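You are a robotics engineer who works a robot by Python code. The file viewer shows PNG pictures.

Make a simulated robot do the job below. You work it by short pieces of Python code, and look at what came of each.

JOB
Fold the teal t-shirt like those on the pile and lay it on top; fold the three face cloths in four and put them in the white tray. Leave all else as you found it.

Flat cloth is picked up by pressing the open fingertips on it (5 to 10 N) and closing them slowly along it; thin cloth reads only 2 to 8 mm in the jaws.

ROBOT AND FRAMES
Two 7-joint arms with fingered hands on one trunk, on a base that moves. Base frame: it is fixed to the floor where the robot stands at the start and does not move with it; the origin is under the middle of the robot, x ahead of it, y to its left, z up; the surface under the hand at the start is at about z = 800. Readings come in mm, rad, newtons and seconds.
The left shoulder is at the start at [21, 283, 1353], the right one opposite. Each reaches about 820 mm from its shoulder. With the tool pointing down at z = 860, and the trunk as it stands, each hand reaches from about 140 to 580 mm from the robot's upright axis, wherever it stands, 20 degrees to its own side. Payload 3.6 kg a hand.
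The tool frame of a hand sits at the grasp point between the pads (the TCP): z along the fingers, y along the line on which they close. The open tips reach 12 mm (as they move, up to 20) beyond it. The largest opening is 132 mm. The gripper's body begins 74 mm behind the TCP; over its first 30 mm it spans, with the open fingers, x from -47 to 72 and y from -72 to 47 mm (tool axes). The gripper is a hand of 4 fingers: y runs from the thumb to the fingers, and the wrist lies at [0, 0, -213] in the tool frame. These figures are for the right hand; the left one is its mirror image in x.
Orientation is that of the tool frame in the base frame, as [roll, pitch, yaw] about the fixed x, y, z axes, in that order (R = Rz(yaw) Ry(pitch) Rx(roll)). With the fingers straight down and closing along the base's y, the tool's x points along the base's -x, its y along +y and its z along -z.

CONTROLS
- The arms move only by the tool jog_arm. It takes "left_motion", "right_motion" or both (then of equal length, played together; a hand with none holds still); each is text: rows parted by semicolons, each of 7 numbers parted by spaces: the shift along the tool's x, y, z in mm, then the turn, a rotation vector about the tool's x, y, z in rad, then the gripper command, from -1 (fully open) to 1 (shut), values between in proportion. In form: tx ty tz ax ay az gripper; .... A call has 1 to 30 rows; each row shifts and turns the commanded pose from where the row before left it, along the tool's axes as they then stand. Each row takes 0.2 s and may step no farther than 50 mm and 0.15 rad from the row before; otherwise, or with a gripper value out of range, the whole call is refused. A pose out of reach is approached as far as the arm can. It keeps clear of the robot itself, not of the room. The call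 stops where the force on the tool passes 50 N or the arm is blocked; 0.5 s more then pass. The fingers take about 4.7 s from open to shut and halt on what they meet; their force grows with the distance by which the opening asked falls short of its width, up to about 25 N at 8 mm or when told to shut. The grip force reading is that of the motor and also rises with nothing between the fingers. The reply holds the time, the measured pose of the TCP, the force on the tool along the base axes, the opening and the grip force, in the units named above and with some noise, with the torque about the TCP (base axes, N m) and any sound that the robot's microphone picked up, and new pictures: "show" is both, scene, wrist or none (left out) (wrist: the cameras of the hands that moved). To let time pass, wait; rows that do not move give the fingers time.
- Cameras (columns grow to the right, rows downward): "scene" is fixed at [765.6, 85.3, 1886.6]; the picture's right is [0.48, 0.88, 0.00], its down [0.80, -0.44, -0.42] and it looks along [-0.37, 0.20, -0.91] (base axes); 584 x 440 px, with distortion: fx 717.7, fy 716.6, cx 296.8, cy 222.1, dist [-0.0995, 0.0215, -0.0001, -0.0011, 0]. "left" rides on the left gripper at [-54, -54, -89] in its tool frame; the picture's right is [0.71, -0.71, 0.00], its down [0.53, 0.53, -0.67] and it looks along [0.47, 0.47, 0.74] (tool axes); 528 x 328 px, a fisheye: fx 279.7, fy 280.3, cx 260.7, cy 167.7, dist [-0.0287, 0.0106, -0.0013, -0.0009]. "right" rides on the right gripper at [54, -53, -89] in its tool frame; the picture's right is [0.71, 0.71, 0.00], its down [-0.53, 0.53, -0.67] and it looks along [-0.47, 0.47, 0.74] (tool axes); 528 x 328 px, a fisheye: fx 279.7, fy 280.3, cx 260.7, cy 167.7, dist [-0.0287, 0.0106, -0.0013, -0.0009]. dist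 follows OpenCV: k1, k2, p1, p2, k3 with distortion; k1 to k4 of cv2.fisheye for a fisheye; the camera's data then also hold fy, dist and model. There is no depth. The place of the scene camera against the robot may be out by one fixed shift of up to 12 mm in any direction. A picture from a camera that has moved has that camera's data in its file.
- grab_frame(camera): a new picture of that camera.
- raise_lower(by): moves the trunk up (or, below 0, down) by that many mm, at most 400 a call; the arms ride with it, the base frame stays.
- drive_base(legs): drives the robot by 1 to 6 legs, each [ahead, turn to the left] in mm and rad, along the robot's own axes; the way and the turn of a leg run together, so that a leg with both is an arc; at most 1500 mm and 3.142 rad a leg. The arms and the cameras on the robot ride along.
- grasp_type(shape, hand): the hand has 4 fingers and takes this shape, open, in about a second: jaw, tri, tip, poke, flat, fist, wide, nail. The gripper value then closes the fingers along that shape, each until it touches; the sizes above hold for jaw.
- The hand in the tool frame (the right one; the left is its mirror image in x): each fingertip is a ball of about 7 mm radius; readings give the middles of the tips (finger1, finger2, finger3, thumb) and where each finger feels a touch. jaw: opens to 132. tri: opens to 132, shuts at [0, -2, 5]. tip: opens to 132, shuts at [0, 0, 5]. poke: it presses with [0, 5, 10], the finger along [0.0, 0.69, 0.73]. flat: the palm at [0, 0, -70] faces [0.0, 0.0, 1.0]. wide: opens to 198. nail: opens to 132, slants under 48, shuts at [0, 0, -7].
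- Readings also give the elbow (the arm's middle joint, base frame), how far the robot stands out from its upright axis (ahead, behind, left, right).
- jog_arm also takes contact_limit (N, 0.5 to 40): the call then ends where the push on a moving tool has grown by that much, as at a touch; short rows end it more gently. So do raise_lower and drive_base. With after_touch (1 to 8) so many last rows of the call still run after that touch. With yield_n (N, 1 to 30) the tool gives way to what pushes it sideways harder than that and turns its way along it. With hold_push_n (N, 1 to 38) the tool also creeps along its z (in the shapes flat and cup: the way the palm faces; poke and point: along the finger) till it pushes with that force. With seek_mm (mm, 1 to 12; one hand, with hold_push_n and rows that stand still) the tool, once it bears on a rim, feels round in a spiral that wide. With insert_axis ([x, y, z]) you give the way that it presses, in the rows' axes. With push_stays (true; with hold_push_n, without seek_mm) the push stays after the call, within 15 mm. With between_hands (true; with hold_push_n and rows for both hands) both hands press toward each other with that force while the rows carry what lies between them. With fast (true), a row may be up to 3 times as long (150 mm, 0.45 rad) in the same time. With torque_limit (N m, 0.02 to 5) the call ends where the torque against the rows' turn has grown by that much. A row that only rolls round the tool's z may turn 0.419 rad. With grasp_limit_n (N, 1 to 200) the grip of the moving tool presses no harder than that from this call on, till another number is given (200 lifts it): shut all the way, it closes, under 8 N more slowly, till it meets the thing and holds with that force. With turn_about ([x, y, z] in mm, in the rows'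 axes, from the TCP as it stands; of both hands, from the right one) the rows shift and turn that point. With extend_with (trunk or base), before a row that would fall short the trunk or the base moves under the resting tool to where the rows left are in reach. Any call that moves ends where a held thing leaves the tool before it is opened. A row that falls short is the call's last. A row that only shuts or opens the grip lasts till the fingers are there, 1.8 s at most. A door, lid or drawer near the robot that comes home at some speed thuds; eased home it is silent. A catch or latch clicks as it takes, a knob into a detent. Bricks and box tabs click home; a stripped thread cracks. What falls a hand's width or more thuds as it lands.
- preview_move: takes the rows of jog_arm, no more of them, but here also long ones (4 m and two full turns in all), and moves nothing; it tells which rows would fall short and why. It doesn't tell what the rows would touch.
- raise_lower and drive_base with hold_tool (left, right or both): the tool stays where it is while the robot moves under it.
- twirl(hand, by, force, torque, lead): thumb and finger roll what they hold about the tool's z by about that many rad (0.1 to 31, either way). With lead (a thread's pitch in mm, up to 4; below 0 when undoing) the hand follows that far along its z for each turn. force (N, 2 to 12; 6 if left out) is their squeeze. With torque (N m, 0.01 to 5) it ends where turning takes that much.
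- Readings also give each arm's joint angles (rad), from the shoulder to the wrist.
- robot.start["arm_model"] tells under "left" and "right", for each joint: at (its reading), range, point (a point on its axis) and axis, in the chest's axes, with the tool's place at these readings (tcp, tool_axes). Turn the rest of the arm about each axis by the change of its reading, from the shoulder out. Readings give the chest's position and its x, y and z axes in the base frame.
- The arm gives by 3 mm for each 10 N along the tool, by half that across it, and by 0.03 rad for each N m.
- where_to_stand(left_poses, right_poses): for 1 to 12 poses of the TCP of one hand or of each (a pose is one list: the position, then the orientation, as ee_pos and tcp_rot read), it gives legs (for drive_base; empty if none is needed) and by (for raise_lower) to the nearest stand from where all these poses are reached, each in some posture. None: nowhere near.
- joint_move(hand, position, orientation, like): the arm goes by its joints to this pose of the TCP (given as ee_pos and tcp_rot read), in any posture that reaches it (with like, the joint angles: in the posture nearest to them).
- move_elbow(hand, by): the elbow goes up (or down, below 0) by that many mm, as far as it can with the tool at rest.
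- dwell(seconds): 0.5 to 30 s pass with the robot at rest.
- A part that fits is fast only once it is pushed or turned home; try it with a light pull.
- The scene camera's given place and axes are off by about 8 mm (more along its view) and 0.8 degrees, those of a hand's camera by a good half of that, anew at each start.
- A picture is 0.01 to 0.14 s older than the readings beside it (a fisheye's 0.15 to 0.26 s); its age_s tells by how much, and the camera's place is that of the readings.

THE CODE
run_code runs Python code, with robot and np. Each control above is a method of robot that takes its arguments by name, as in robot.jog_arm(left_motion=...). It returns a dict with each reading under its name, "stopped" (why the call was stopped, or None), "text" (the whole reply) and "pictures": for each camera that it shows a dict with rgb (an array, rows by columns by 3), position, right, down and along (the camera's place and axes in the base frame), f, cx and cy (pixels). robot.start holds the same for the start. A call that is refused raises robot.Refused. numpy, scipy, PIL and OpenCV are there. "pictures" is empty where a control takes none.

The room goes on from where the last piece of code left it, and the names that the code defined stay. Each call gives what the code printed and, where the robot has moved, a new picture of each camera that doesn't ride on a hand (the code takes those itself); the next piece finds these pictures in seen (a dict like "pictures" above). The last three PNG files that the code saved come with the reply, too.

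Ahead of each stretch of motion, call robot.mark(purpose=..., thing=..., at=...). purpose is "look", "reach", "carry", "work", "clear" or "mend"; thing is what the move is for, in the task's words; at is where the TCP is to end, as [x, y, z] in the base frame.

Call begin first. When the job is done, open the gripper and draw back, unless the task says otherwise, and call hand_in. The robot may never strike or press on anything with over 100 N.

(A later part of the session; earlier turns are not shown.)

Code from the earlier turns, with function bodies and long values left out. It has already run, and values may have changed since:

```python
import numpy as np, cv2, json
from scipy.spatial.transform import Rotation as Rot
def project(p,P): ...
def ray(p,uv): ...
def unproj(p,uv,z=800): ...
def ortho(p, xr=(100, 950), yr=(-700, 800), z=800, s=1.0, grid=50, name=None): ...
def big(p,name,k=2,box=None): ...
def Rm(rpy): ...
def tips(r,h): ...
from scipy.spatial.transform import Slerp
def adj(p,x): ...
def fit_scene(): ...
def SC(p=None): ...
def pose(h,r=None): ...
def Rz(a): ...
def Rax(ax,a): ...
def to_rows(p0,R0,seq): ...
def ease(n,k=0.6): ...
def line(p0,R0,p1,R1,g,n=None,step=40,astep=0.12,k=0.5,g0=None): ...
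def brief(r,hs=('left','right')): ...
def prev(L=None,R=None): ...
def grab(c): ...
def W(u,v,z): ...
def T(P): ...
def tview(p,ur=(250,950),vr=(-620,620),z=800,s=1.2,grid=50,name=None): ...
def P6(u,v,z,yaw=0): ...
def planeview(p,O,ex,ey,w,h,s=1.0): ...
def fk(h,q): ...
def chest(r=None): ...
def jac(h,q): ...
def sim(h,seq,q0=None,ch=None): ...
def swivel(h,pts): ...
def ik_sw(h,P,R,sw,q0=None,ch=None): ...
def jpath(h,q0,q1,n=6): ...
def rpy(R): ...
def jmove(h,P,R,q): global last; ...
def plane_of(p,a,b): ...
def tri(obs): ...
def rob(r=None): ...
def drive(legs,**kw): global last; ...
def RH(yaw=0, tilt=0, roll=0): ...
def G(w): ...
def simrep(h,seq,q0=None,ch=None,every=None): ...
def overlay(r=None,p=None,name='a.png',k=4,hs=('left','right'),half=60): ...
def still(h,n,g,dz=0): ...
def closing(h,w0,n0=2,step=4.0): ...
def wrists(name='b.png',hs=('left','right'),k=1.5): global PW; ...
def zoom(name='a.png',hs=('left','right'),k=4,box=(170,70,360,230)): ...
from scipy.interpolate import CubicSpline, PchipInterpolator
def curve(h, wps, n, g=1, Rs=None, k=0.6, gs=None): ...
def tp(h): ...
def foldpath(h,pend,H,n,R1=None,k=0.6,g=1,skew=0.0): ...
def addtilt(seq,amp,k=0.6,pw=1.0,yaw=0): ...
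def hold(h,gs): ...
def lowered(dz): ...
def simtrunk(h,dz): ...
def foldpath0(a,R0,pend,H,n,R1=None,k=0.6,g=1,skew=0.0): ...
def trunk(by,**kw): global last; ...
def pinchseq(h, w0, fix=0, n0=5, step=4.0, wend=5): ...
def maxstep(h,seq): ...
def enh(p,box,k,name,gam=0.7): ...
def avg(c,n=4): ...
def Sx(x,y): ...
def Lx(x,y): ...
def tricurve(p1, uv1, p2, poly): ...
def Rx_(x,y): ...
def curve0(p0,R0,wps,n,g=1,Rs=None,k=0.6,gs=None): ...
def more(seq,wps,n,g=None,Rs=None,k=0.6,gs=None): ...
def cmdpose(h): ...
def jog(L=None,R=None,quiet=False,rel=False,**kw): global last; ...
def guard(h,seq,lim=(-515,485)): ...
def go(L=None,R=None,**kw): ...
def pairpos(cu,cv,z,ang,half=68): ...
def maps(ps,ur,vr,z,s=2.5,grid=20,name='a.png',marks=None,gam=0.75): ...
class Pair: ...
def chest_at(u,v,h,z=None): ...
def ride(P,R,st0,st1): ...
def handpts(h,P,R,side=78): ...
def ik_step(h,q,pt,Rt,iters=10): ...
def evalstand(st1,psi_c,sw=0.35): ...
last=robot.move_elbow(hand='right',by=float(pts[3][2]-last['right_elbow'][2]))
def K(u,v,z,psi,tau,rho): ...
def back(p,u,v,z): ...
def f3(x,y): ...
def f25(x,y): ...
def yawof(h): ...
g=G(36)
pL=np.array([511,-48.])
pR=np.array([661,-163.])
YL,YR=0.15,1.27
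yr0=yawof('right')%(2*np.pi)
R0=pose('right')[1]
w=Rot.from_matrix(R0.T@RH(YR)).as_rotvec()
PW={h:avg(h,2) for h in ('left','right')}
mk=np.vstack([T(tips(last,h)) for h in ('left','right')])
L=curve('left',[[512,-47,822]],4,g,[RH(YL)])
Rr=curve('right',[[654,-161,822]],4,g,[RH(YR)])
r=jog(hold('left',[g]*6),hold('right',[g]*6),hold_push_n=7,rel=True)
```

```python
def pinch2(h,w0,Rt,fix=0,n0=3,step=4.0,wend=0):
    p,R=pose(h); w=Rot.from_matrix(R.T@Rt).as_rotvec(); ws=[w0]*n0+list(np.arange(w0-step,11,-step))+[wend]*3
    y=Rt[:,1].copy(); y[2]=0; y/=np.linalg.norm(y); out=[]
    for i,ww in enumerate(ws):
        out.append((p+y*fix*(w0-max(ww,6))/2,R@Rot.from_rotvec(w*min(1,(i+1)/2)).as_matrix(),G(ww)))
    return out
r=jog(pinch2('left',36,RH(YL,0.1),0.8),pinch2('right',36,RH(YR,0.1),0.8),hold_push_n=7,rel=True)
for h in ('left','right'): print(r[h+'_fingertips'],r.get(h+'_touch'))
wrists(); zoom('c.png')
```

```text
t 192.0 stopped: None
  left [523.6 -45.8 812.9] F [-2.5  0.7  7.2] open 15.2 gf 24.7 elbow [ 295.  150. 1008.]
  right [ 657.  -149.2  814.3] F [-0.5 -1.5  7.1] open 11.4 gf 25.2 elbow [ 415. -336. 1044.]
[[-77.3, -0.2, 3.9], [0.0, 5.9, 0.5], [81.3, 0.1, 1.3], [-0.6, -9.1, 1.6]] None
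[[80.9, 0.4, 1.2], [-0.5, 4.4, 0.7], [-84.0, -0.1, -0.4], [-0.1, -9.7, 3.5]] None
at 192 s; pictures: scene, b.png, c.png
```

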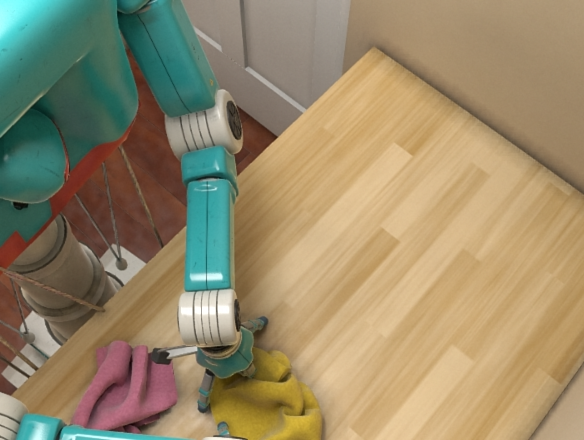

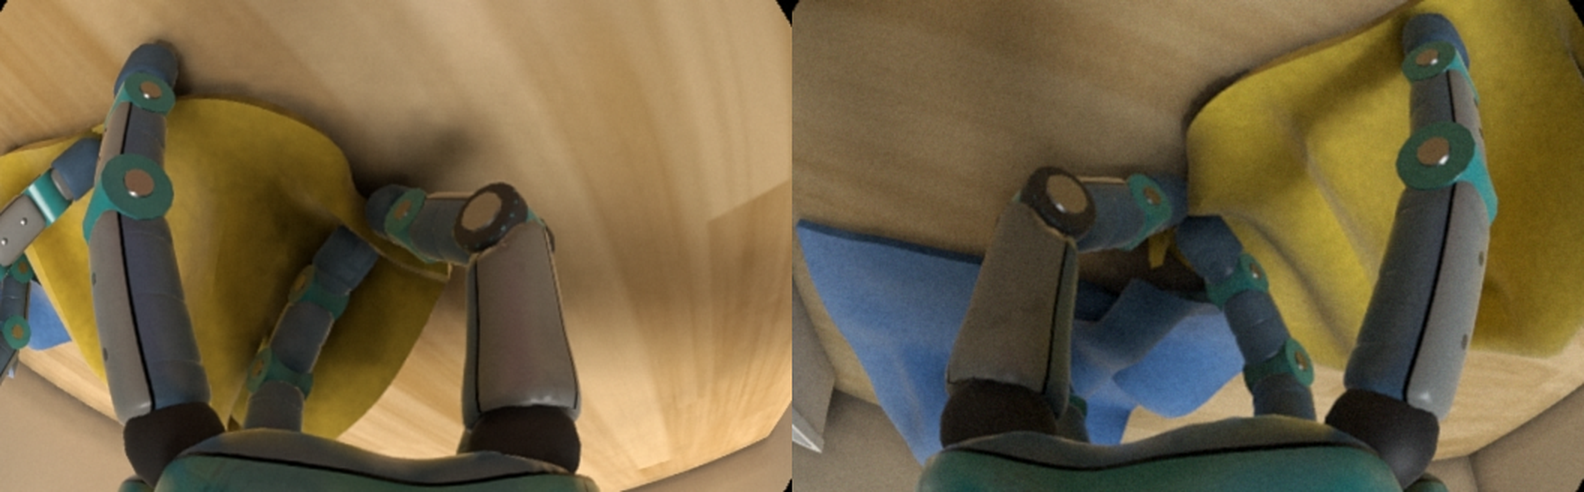

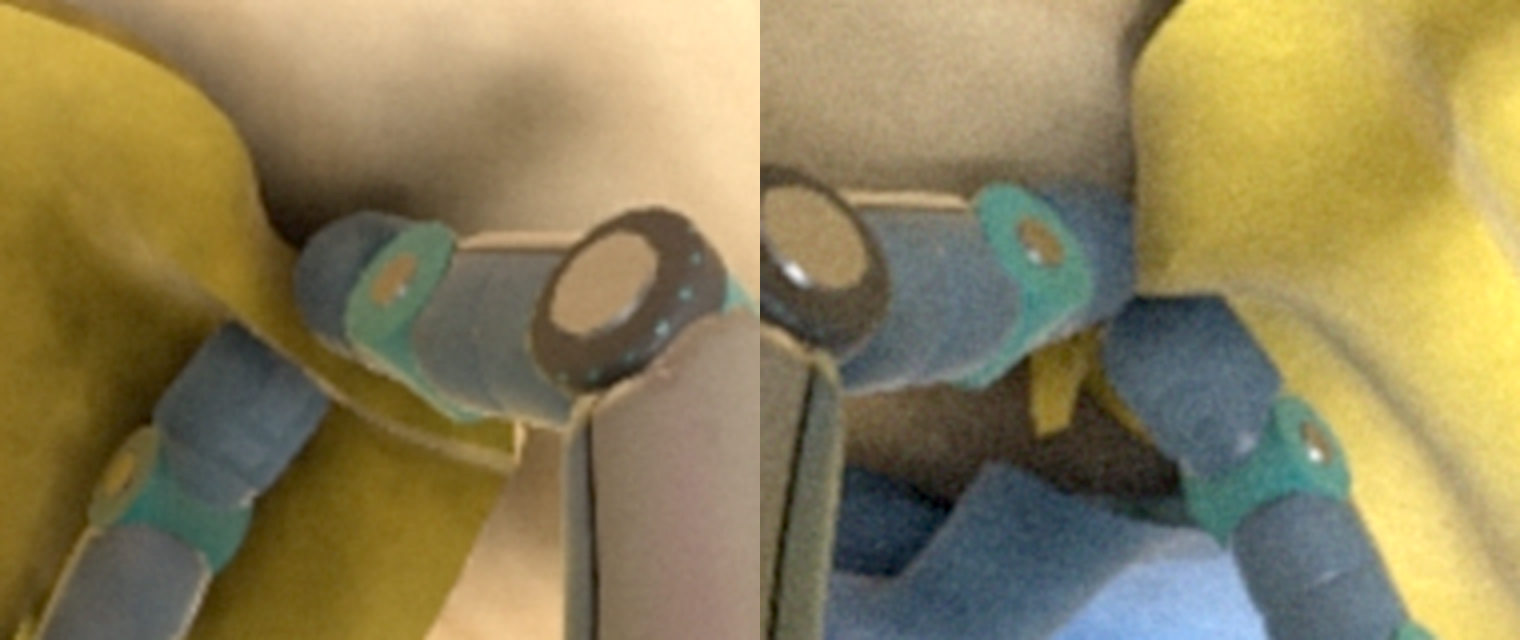

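```python
def kpath(h,keys,n,g=1,k=0.5,ts=None,start=None):
    # keys: (u,v,z,yaw,tilt[,roll]) after the present pose; ts: their times in 0..1
    p0,R0=start or cmdpose(h)
    pts=np.array([T(p0)]+[np.array(q[:3],float) for q in keys]); Rl=[R0]+[RH(*q[3:]) for q in keys]
    if ts is None:
        d=np.r_[0,np.cumsum(np.maximum(np.linalg.norm(np.diff(pts,axis=0),axis=1),1e-3))]; d/=d[-1]
    else: d=np.r_[0,ts]
    f=PchipInterpolator(d,pts,axis=0); sl=Slerp(d,Rot.from_matrix(np.array(Rl))); s_=np.clip(ease(n,k),0,1)
    gs=g if isinstance(g,(list,np.ndarray)) else [g]*n
    return [(W(*f(t)),sl(t).as_matrix(),gg) for t,gg in zip(s_,gs)]
def check(L,Rr):
    if L: simrep('left',L); print('  ',maxstep('left',L))
    if Rr: simrep('right',Rr); print('  ',maxstep('right',Rr))
    if L and Rr: print('  dist',np.array([np.linalg.norm(a[0]-b[0]) for a,b in zip(L,Rr)])[::3].round(0))
    t=prev(L,Rr)['text']; print(t.split('\nleft fing')[0].split('\nright fing')[0]); return t.startswith('every row')
ts=[0.15,0.45,0.75,1]
L=kpath('left',[(522,-42,850,0.15,0.12),(535,20,950,0.25,0.45),(575,110,1035,0.15,0.8),(612,166,1072,0.08,0.95)],24,ts=ts)
Rr=kpath('right',[(655,-150,850,1.2,0.12),(645,-125,950,0.75,0.45),(632,-78,1035,0.3,0.8),(628,-36,1072,0.08,0.95)],24,ts=ts)
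if check(L,Rr):
    robot.mark(purpose='work',thing='yellow face cloth: shake out and spread',at=[float(x) for x in L[-1][0]])
    r=go(L,Rr)
    wrists(); s=avg('scene',2); enh(s,(170,180,470,440),4,'a.png',0.9)
```

```text
left n 24 maxerr 0.0 elbow v 151.0 343.0 z min 1007.0 end elbow [ 267.  343. 1063.] margins [1.5  0.42 1.77 0.17 2.65 0.07 1.97]
   (np.float64(24.7), np.float64(0.065))
right n 24 maxerr 0.0 elbow v -345.0 -285.0 z min 1012.0 end elbow [ 383. -285. 1044.] margins [1.49 0.2  1.76 0.59 2.34 0.3  2.14]
   (np.float64(18.9), np.float64(0.101))
  dist [169. 171. 173. 179. 186. 194. 200. 202.]
every row is in reach
t 197.5 stopped: None
  left [ 612.6  166.5 1072.6] F [-1.5  3.1 -1.6] open 14.1 gf 24.5 elbow [ 270.  343. 1064.]
  right [ 630.7  -37.  1071.9] F [-0.3  0.2 -0.4] open 10.8 gf 24.9 elbow [ 420. -303. 1059.]
at 200 s; pictures: scene, b.png, a.png
```

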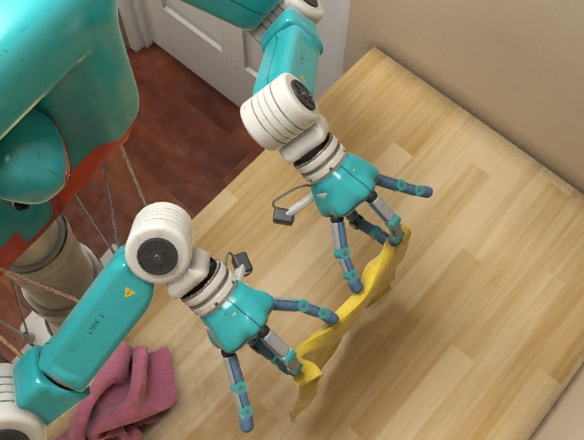

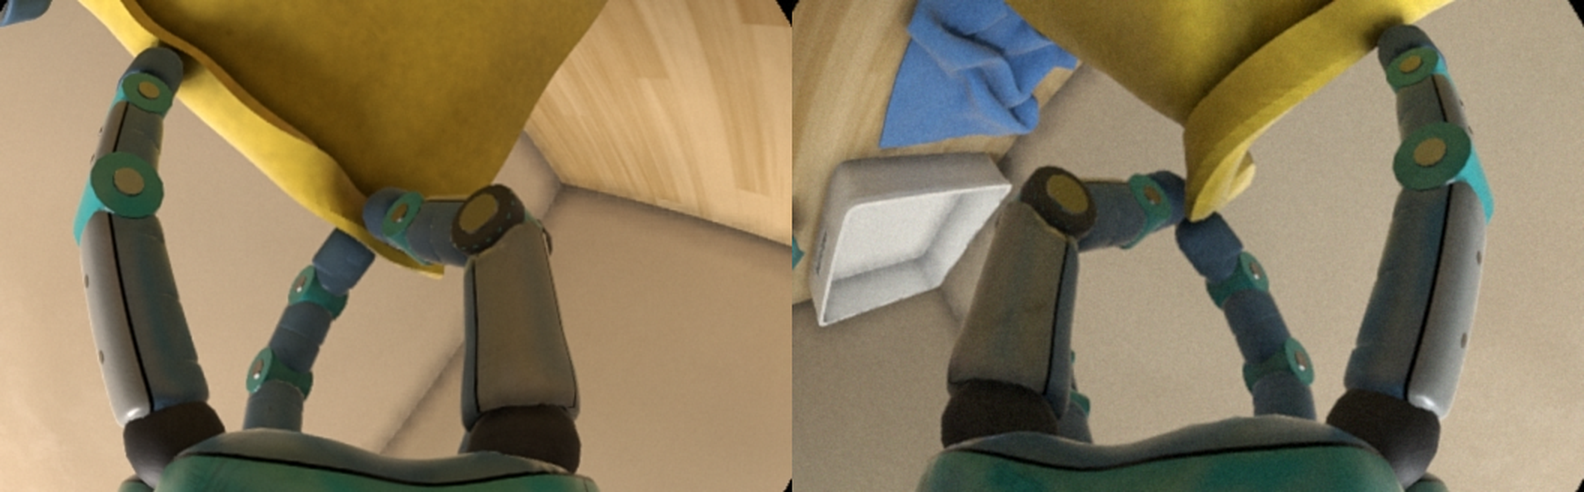

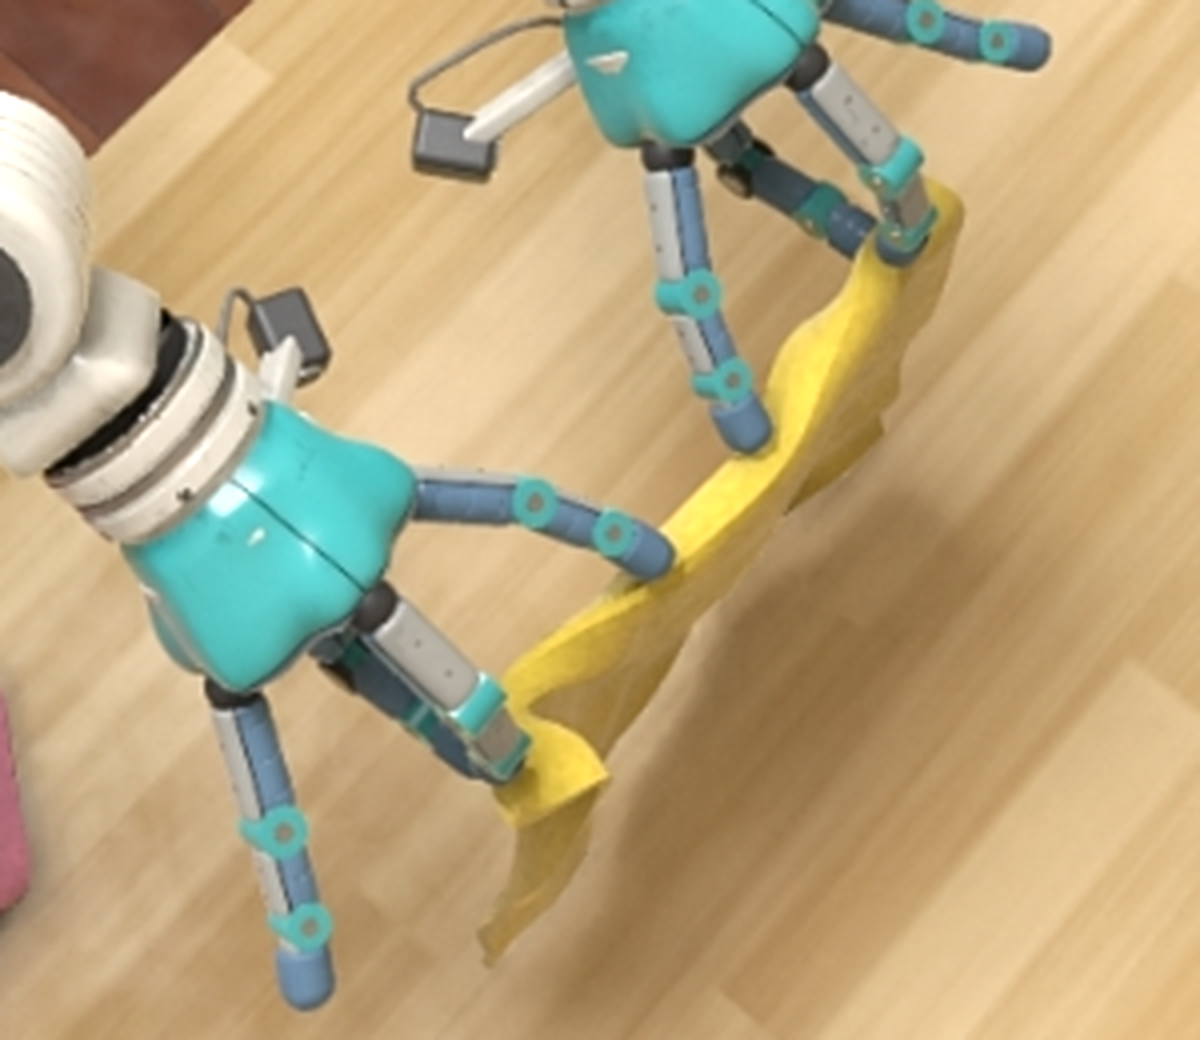

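```python
d=ray(s,[(170+488/4-.5,180+962/4-.5)])[0]
for z in (820,835,850): print(T(s['position']+d*(z-s['position'][2])/d[2]).round(0))
def pairkeys(keys,half,psi,v0):
    KL=[];KR=[]
    for (u,z,tau) in keys:
        c=np.array([u,v0+(u-620)*np.tan(psi)]); n=np.array([-np.sin(psi),np.cos(psi)])
        KL.append((*(c+half*n),z,psi,tau)); KR.append((*(c-half*n),z,psi,tau))
    return KL,KR
KL,KR=pairkeys([(622,1042,0.9),(575,1000,0.75),(515,955,0.55),(462,922,0.4)],103,0.08,65)
L=kpath('left',KL,16); Rr=kpath('right',KR,16)
if check(L,Rr):
    r=go(L,Rr)
    wrists(); s=avg('scene',2); tview(s,ur=(300,720),vr=(-130,270),s=2.6,z=804,name='a.png')
```

```text
[644. -51. 820.]
[646. -53. 835.]
[647. -55. 850.]
left n 16 maxerr 0.0 elbow v 342.0 345.0 z min 1041.0 end elbow [ 173.  345. 1041.] margins [1.2  1.06 1.96 0.12 2.56 0.34 2.15]
   (np.float64(20.0), np.float64(0.049))
right n 16 maxerr 0.0 elbow v -313.0 -304.0 z min 1004.0 end elbow [ 317. -313. 1004.] margins [1.45 0.24 1.55 0.71 2.49 0.09 1.93]
   (np.float64(19.8), np.float64(0.049))
  dist [205. 206. 206. 206. 206. 206.]
every row is in reach
t 203.7 stopped: None
  left [453.6 155.5 921.6] F [ 0.   1.6 -0.6] open 14.3 gf 25.2 elbow [ 172.  345. 1042.]
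  right [468.9 -50.7 921.8] F [-0.2  0.4  0.1] open 11.0 gf 24.7 elbow [ 370. -328. 1021.]
at 204 s; pictures: scene, b.png, a.png
```

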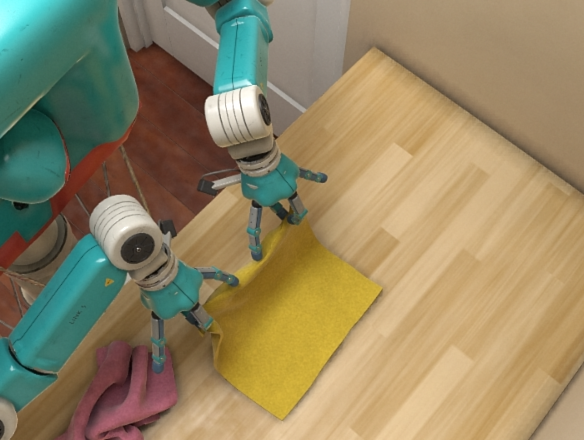

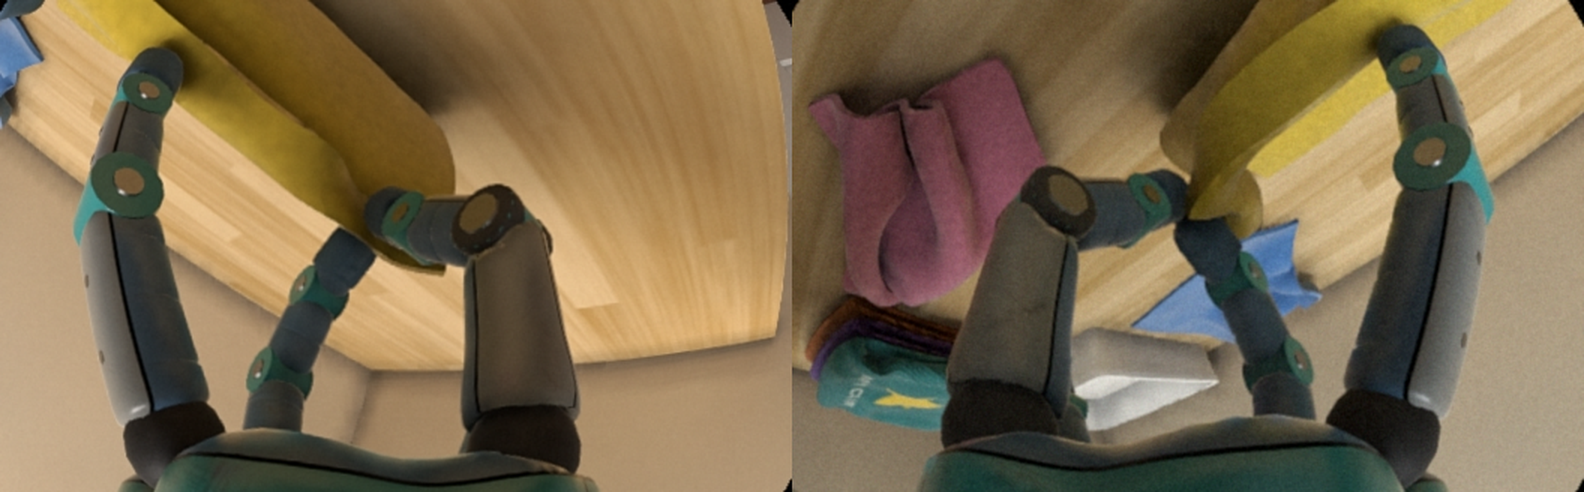

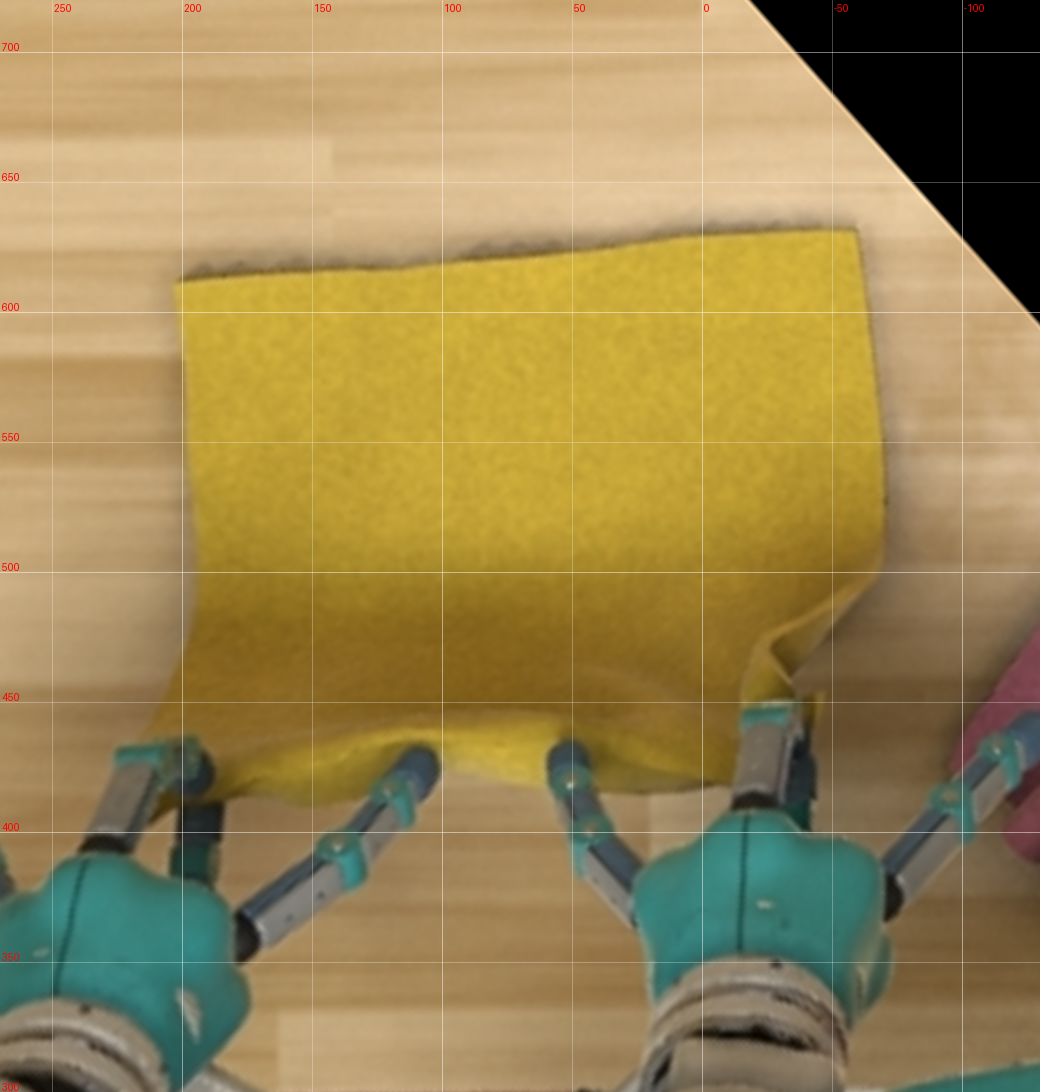

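```python
def foldkeys(cL,cR,insL,insR,back,prof,psi):
    # cL,cR: corners to meet; prof: (distance short of the end, z, tilt, share of the inset still to go)
    n=np.array([np.cos(psi),np.sin(psi)]); e=np.array([-np.sin(psi),np.cos(psi)])
    KL=[(*(np.array(cL)-e*(insL+x)-n*(back+d)),z,psi,t) for d,z,t,x in prof]
    KR=[(*(np.array(cR)+e*(insR+x)-n*(back+d)),z,psi,t) for d,z,t,x in prof]
    return KL,KR
KL,KR=foldkeys((612,203),(632,-60),23,15,19,[(100,914,0.28,4),(55,893,0.15,1),(20,863,0.05,0),(0,831,0.0,0)],0.076)
L=kpath('left',KL,15); Rr=kpath('right',KR,15)
if check(L,Rr):
    robot.mark(purpose='work',thing='yellow face cloth: fold in half',at=[float(x) for x in L[-1][0]])
    r=go(L,Rr)
    wrists(); s=avg('scene',2); tview(s,ur=(400,720),vr=(-130,270),s=2.6,z=808,name='a.png')
```

```text
left n 15 maxerr 0.0 elbow v 287.0 344.0 z min 1042.0 end elbow [ 327.  287. 1059.] margins [1.22 0.87 1.98 0.15 2.2  0.29 2.17]
   (np.float64(15.3), np.float64(0.039))
right n 15 maxerr 0.0 elbow v -328.0 -273.0 z min 1022.0 end elbow [ 438. -273. 1090.] margins [1.64 0.23 1.47 0.72 2.44 0.08 1.71]
   (np.float64(15.2), np.float64(0.039))
  dist [209. 217. 223. 225. 226.]
every row is in reach
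t 208.1 stopped: None
  left [595.8 176.5 831.7] F [-0.2 -3.5  0.1] open 14.3 gf 25.5 elbow [ 327.  287. 1057.]
  right [612.2 -44.4 832.2] F [-0.1  3.6  1.2] open 10.8 gf 24.9 elbow [ 473. -291. 1116.]
at 208 s; pictures: scene, b.png, a.png
```

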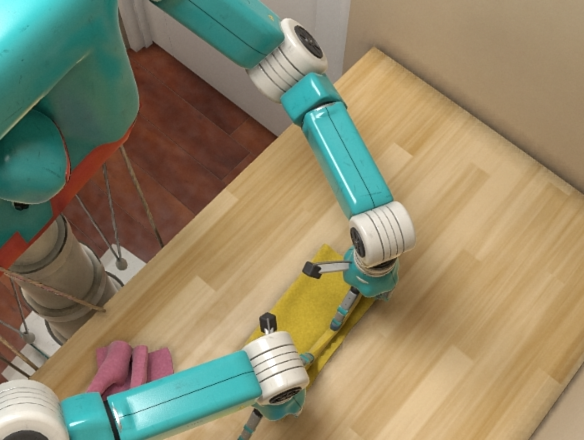

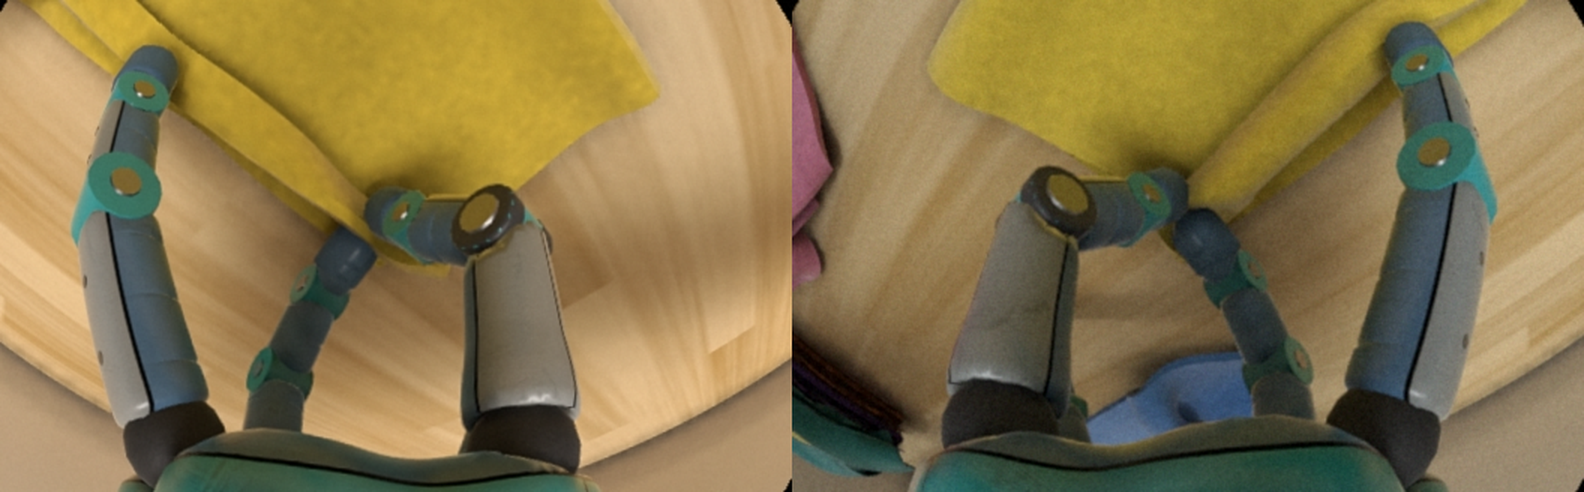

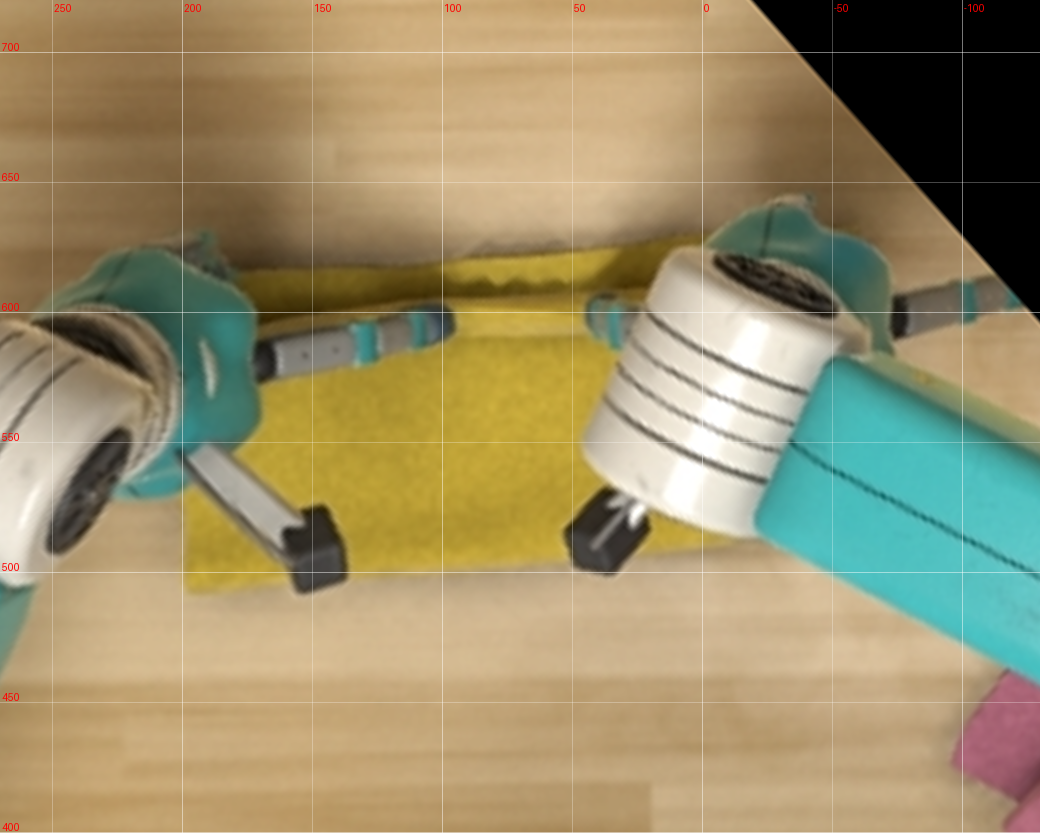

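```python
l,rr=tp('left'),tp('right')
L=kpath('left',[(l[0]-14,l[1]-1,831,0.076,0)],4); Rr=kpath('right',[(rr[0]-14,rr[1]-0,831,0.076,0)],4)
r=go(L,Rr)
s=avg('scene',2); tview(s,ur=(400,720),vr=(-130,270),s=2.6,z=808,name='a.png')
```

```text
t 209.5 stopped: None
  left [581.6 175.9 831.7] F [ 0.4 -3.6  1.3] open 14.3 gf 25.0 elbow [ 315.  292. 1053.]
  right [598.9 -44.7 830.9] F [0.5 3.4 1.4] open 10.8 gf 25.2 elbow [ 471. -297. 1110.]
at 210 s; pictures: scene, a.png
```

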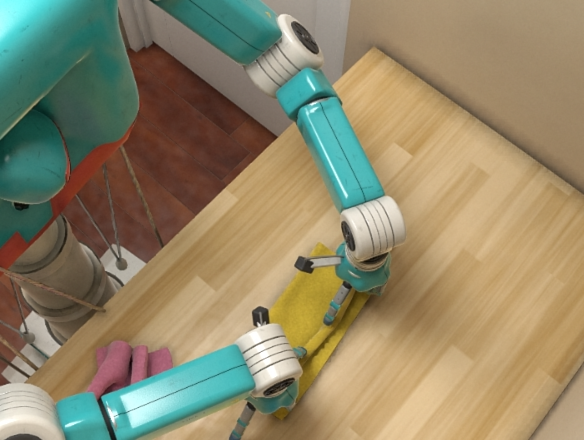

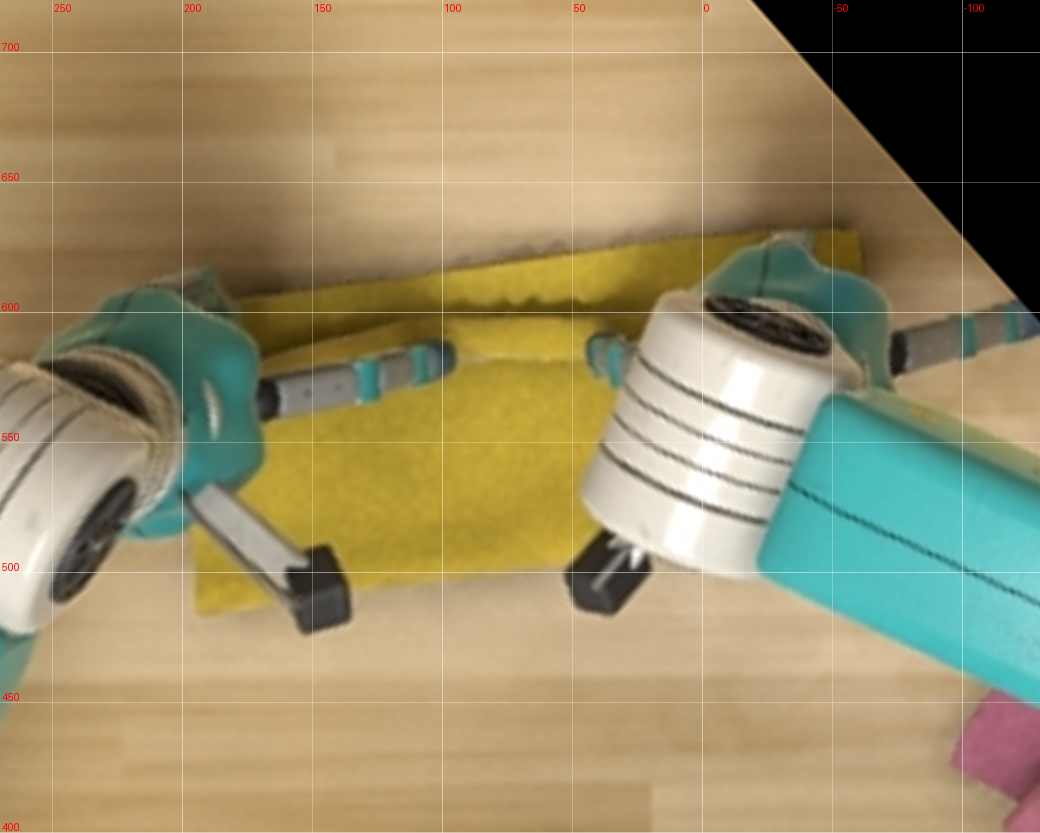

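```python
l,rr=tp('left'),tp('right'); g=G(36)
robot.mark(purpose='clear',thing='yellow face cloth, halved',at=[float(x) for x in W(600,215,890)])
L=[(W(*(l+[0,0,dz])),RH(0.076),g) for dz in (0,1,2,3)]; Rr=[(W(*(rr+[0,0,dz])),RH(0.076),g) for dz in (0,1,2,3)]
L=L+kpath('left',[(l[0]+16,l[1]+1,837,0.076,0),(l[0]+30,l[1]+2,848,0.076,0),(l[0]+25,l[1]+30,890,0.3,0)],10,g,start=L[-1][:2])
Rr=Rr+kpath('right',[(rr[0]+16,rr[1]+1,837,0.076,0.03),(rr[0]+30,rr[1]+2,848,0.076,0.08),(rr[0]+15,rr[1]-50,895,0.076,0.1)],10,g,start=Rr[-1][:2])
if check(L,Rr):
    r=go(L,Rr)
    wrists(); s=avg('scene',2); tview(s,ur=(400,720),vr=(-130,270),s=2.6,z=808,name='a.png')
```

```text
left n 14 maxerr 0.0 elbow v 283.0 301.0 z min 1053.0 end elbow [ 335.  301. 1072.] margins [1.63 0.85 1.99 1.02 2.17 0.25 2.3 ]
   (np.float64(11.0), np.float64(0.048))
right n 14 maxerr 0.0 elbow v -368.0 -291.0 z min 1110.0 end elbow [ 494. -368. 1114.] margins [1.98 0.36 1.48 0.84 2.04 0.43 1.78]
   (np.float64(14.0), np.float64(0.031))
  dist [221. 221. 221. 238. 288.]
every row is in reach
t 212.7 stopped: None
  left [606.2 206.9 889.6] F [ 0.4 -0.   0.1] open 35.6 gf 0.0 elbow [ 334.  301. 1071.]
  right [613.  -96.3 894.4] F [ 0.1 -0.3  0.5] open 36.3 gf 0.1 elbow [ 492. -367. 1112.]
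at 213 s; pictures: scene, b.png, a.png
```

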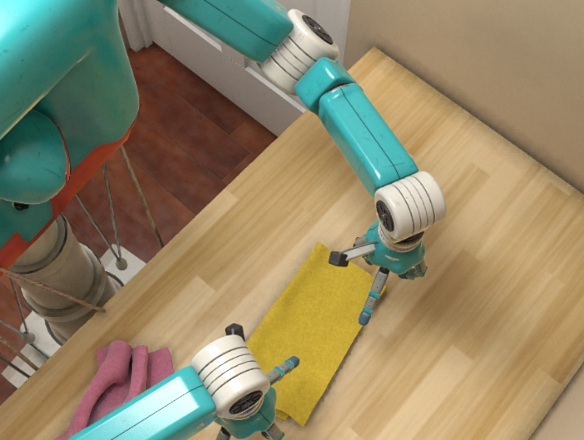

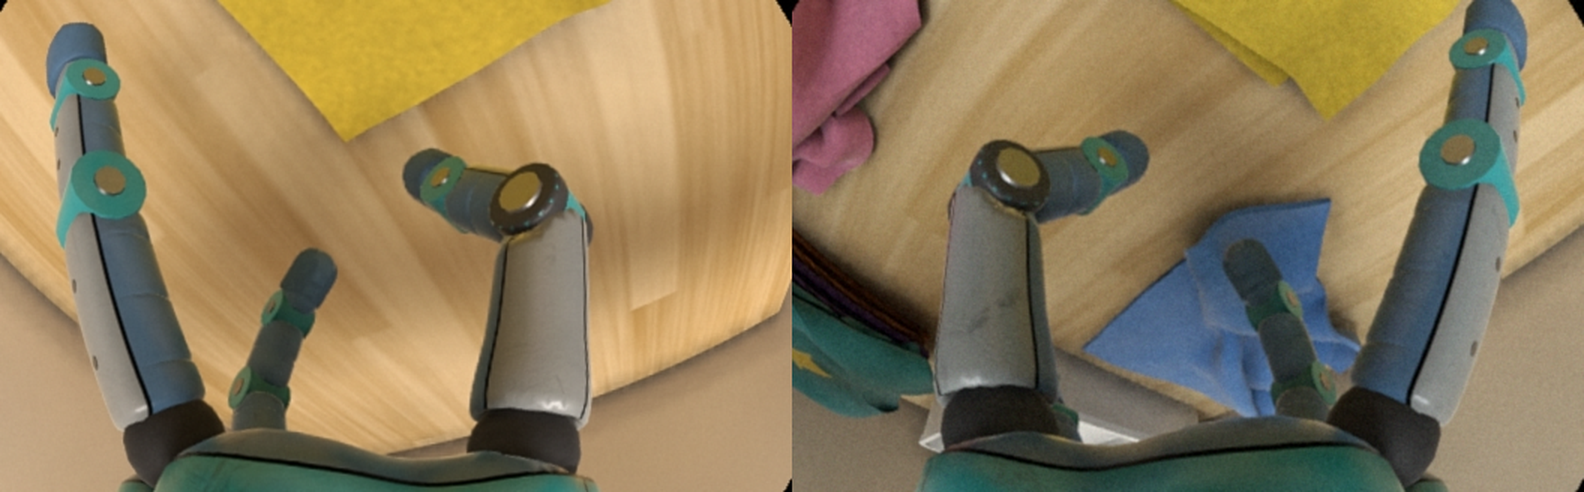

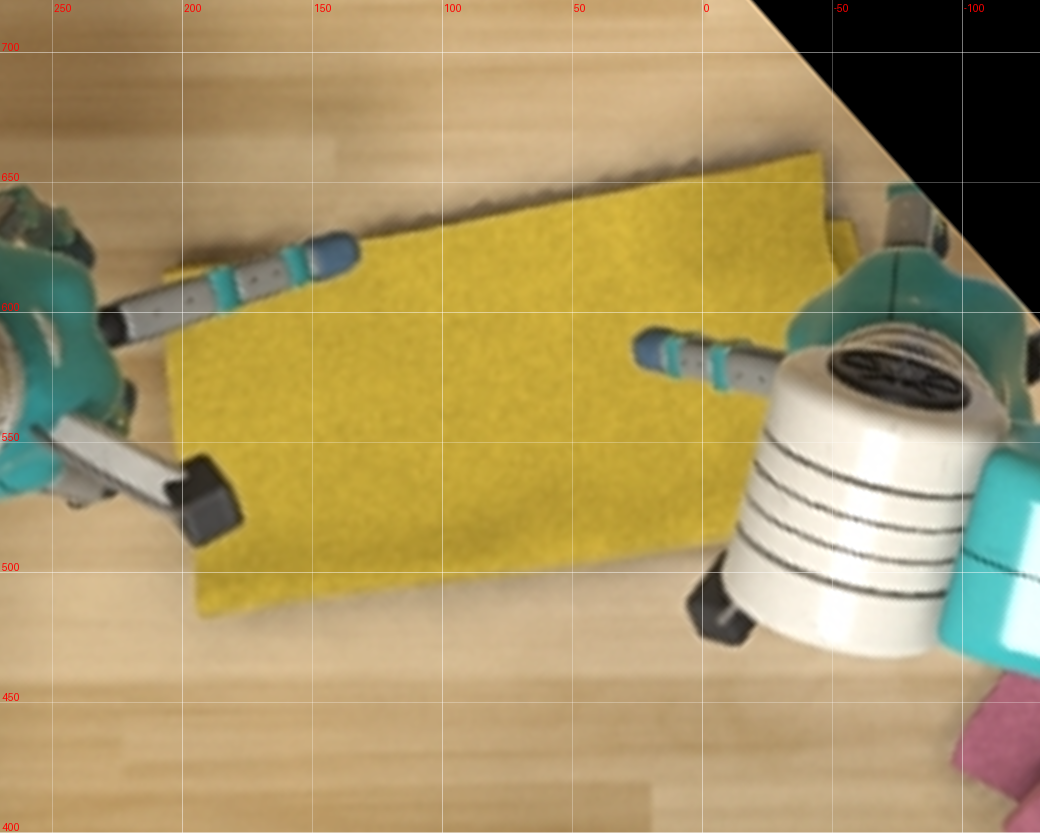

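```python
robot.mark(purpose='mend',thing='yellow face cloth: even up the half fold',at=[float(x) for x in W(598,183,818)])
r=drive([[0,0.30-rob()[2]]],hold_tool='both')
psi=0.18; n=np.array([np.cos(psi),np.sin(psi)]); e=np.array([-np.sin(psi),np.cos(psi)])
g=G(30)
pL=np.array([615,207])-22*e-4*n; pR=np.array([661,-46])+22*e-6*n; print(pL,pR)
L=kpath('left',[(*pL,850,psi,-0.08),(*pL,824,psi,-0.12)],8,g); Rr=kpath('right',[(*pR,855,psi,-0.02),(*pR,824,psi,-0.06)],8,g)
check(L+[(W(*pL,814),L[-1][1],g)],Rr+[(W(*pR,812),Rr[-1][1],g)])
```

```text
t 215.4 stopped: None
  left [496.0, 401.4, 889.1] [-3.14, -0.002, 2.227] F [0.2, 0.4, 0.2] open 35.6 gf 0.1 elbow [209.1, 362.1, 1091.0]
  right [606.9, 118.9, 894.3] [3.04, 0.009, 1.998] F [0.2, -0.1, 0.4] open 36.3 gf 0.0 elbow [630.2, -175.0, 1101.0]
  stand u,v,h [ 174.325 -142.077    0.302] chest [210.7, -69.0, 1291.2]
[615.00327584 184.63932046] [651.15828723 -25.4296162 ]
left n 9 maxerr 0.0 elbow v 211.0 264.0 z min 1092.0 end elbow [ 364.  211. 1110.] margins [1.9  0.57 1.94 0.63 2.17 0.33 2.44]
   (np.float64(11.2), np.float64(0.037))
right n 9 maxerr 0.0 elbow v -365.0 -241.0 z min 1105.0 end elbow [ 506. -241. 1132.] margins [1.95 0.35 1.56 0.51 1.94 0.38 1.68]
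   (np.float64(21.2), np.float64(0.034))
  dist [286. 223. 213.]
every row is in reach
at 215 s; pictures: scene
```

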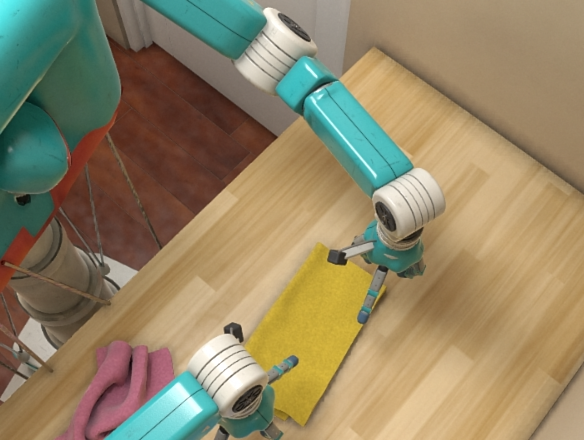

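```python
r=go(L,Rr)
r=jog(hold('left',[g]*5),hold('right',[g]*5),hold_push_n=6,rel=True)
wrists('a.png')
r=jog(pinch2('left',30,pose('left')[1],-0.8,n0=1),pinch2('right',30,pose('right')[1],-0.8,n0=1),hold_push_n=7,rel=True)
for h in ('left','right'): print(r[h+'_fingertips'],r.get(h+'_touch'))
wrists(); zoom('c.png')
```

```text
t 217.5 stopped: None
  left [616.  184.2 824.4] F [ 0.2 -0.3  0.2] open 29.0 gf 0.0 elbow [ 359.  218. 1108.]
  right [651.3 -25.7 823.5] F [ 0.1 -0.4  0.7] open 29.7 gf 0.0 elbow [ 512. -252. 1129.]
t 219.0 stopped: None
  left [614.4 184.9 818.4] F [ 0.7 -0.2  4.6] open 30.6 gf 0.0 elbow [ 361.  215. 1109.]
  right [650.9 -25.4 818.6] F [-0.  -1.3  5.3] open 30.6 gf 0.0 elbow [ 509. -247. 1130.]
t 221.1 stopped: None
  left [605.5 182.8 816.5] F [ 2.1 -0.4  8.6] open 13.9 gf 25.2 elbow [ 351.  222. 1099.]
  right [642.7 -26.2 817.6] F [2.  0.5 9.2] open 14.7 gf 25.1 elbow [ 510. -258. 1122.]
[[-85.5, 0.3, -1.3], [0.2, 5.3, 0.1], [76.4, -0.1, 4.1], [0.6, -8.4, 2.0]] None
[[81.2, -0.3, 2.2], [-0.5, 5.1, 0.5], [-82.1, -0.1, 2.2], [0.4, -8.8, 3.5]] None
at 221 s; pictures: scene, a.png, b.png, c.png
```

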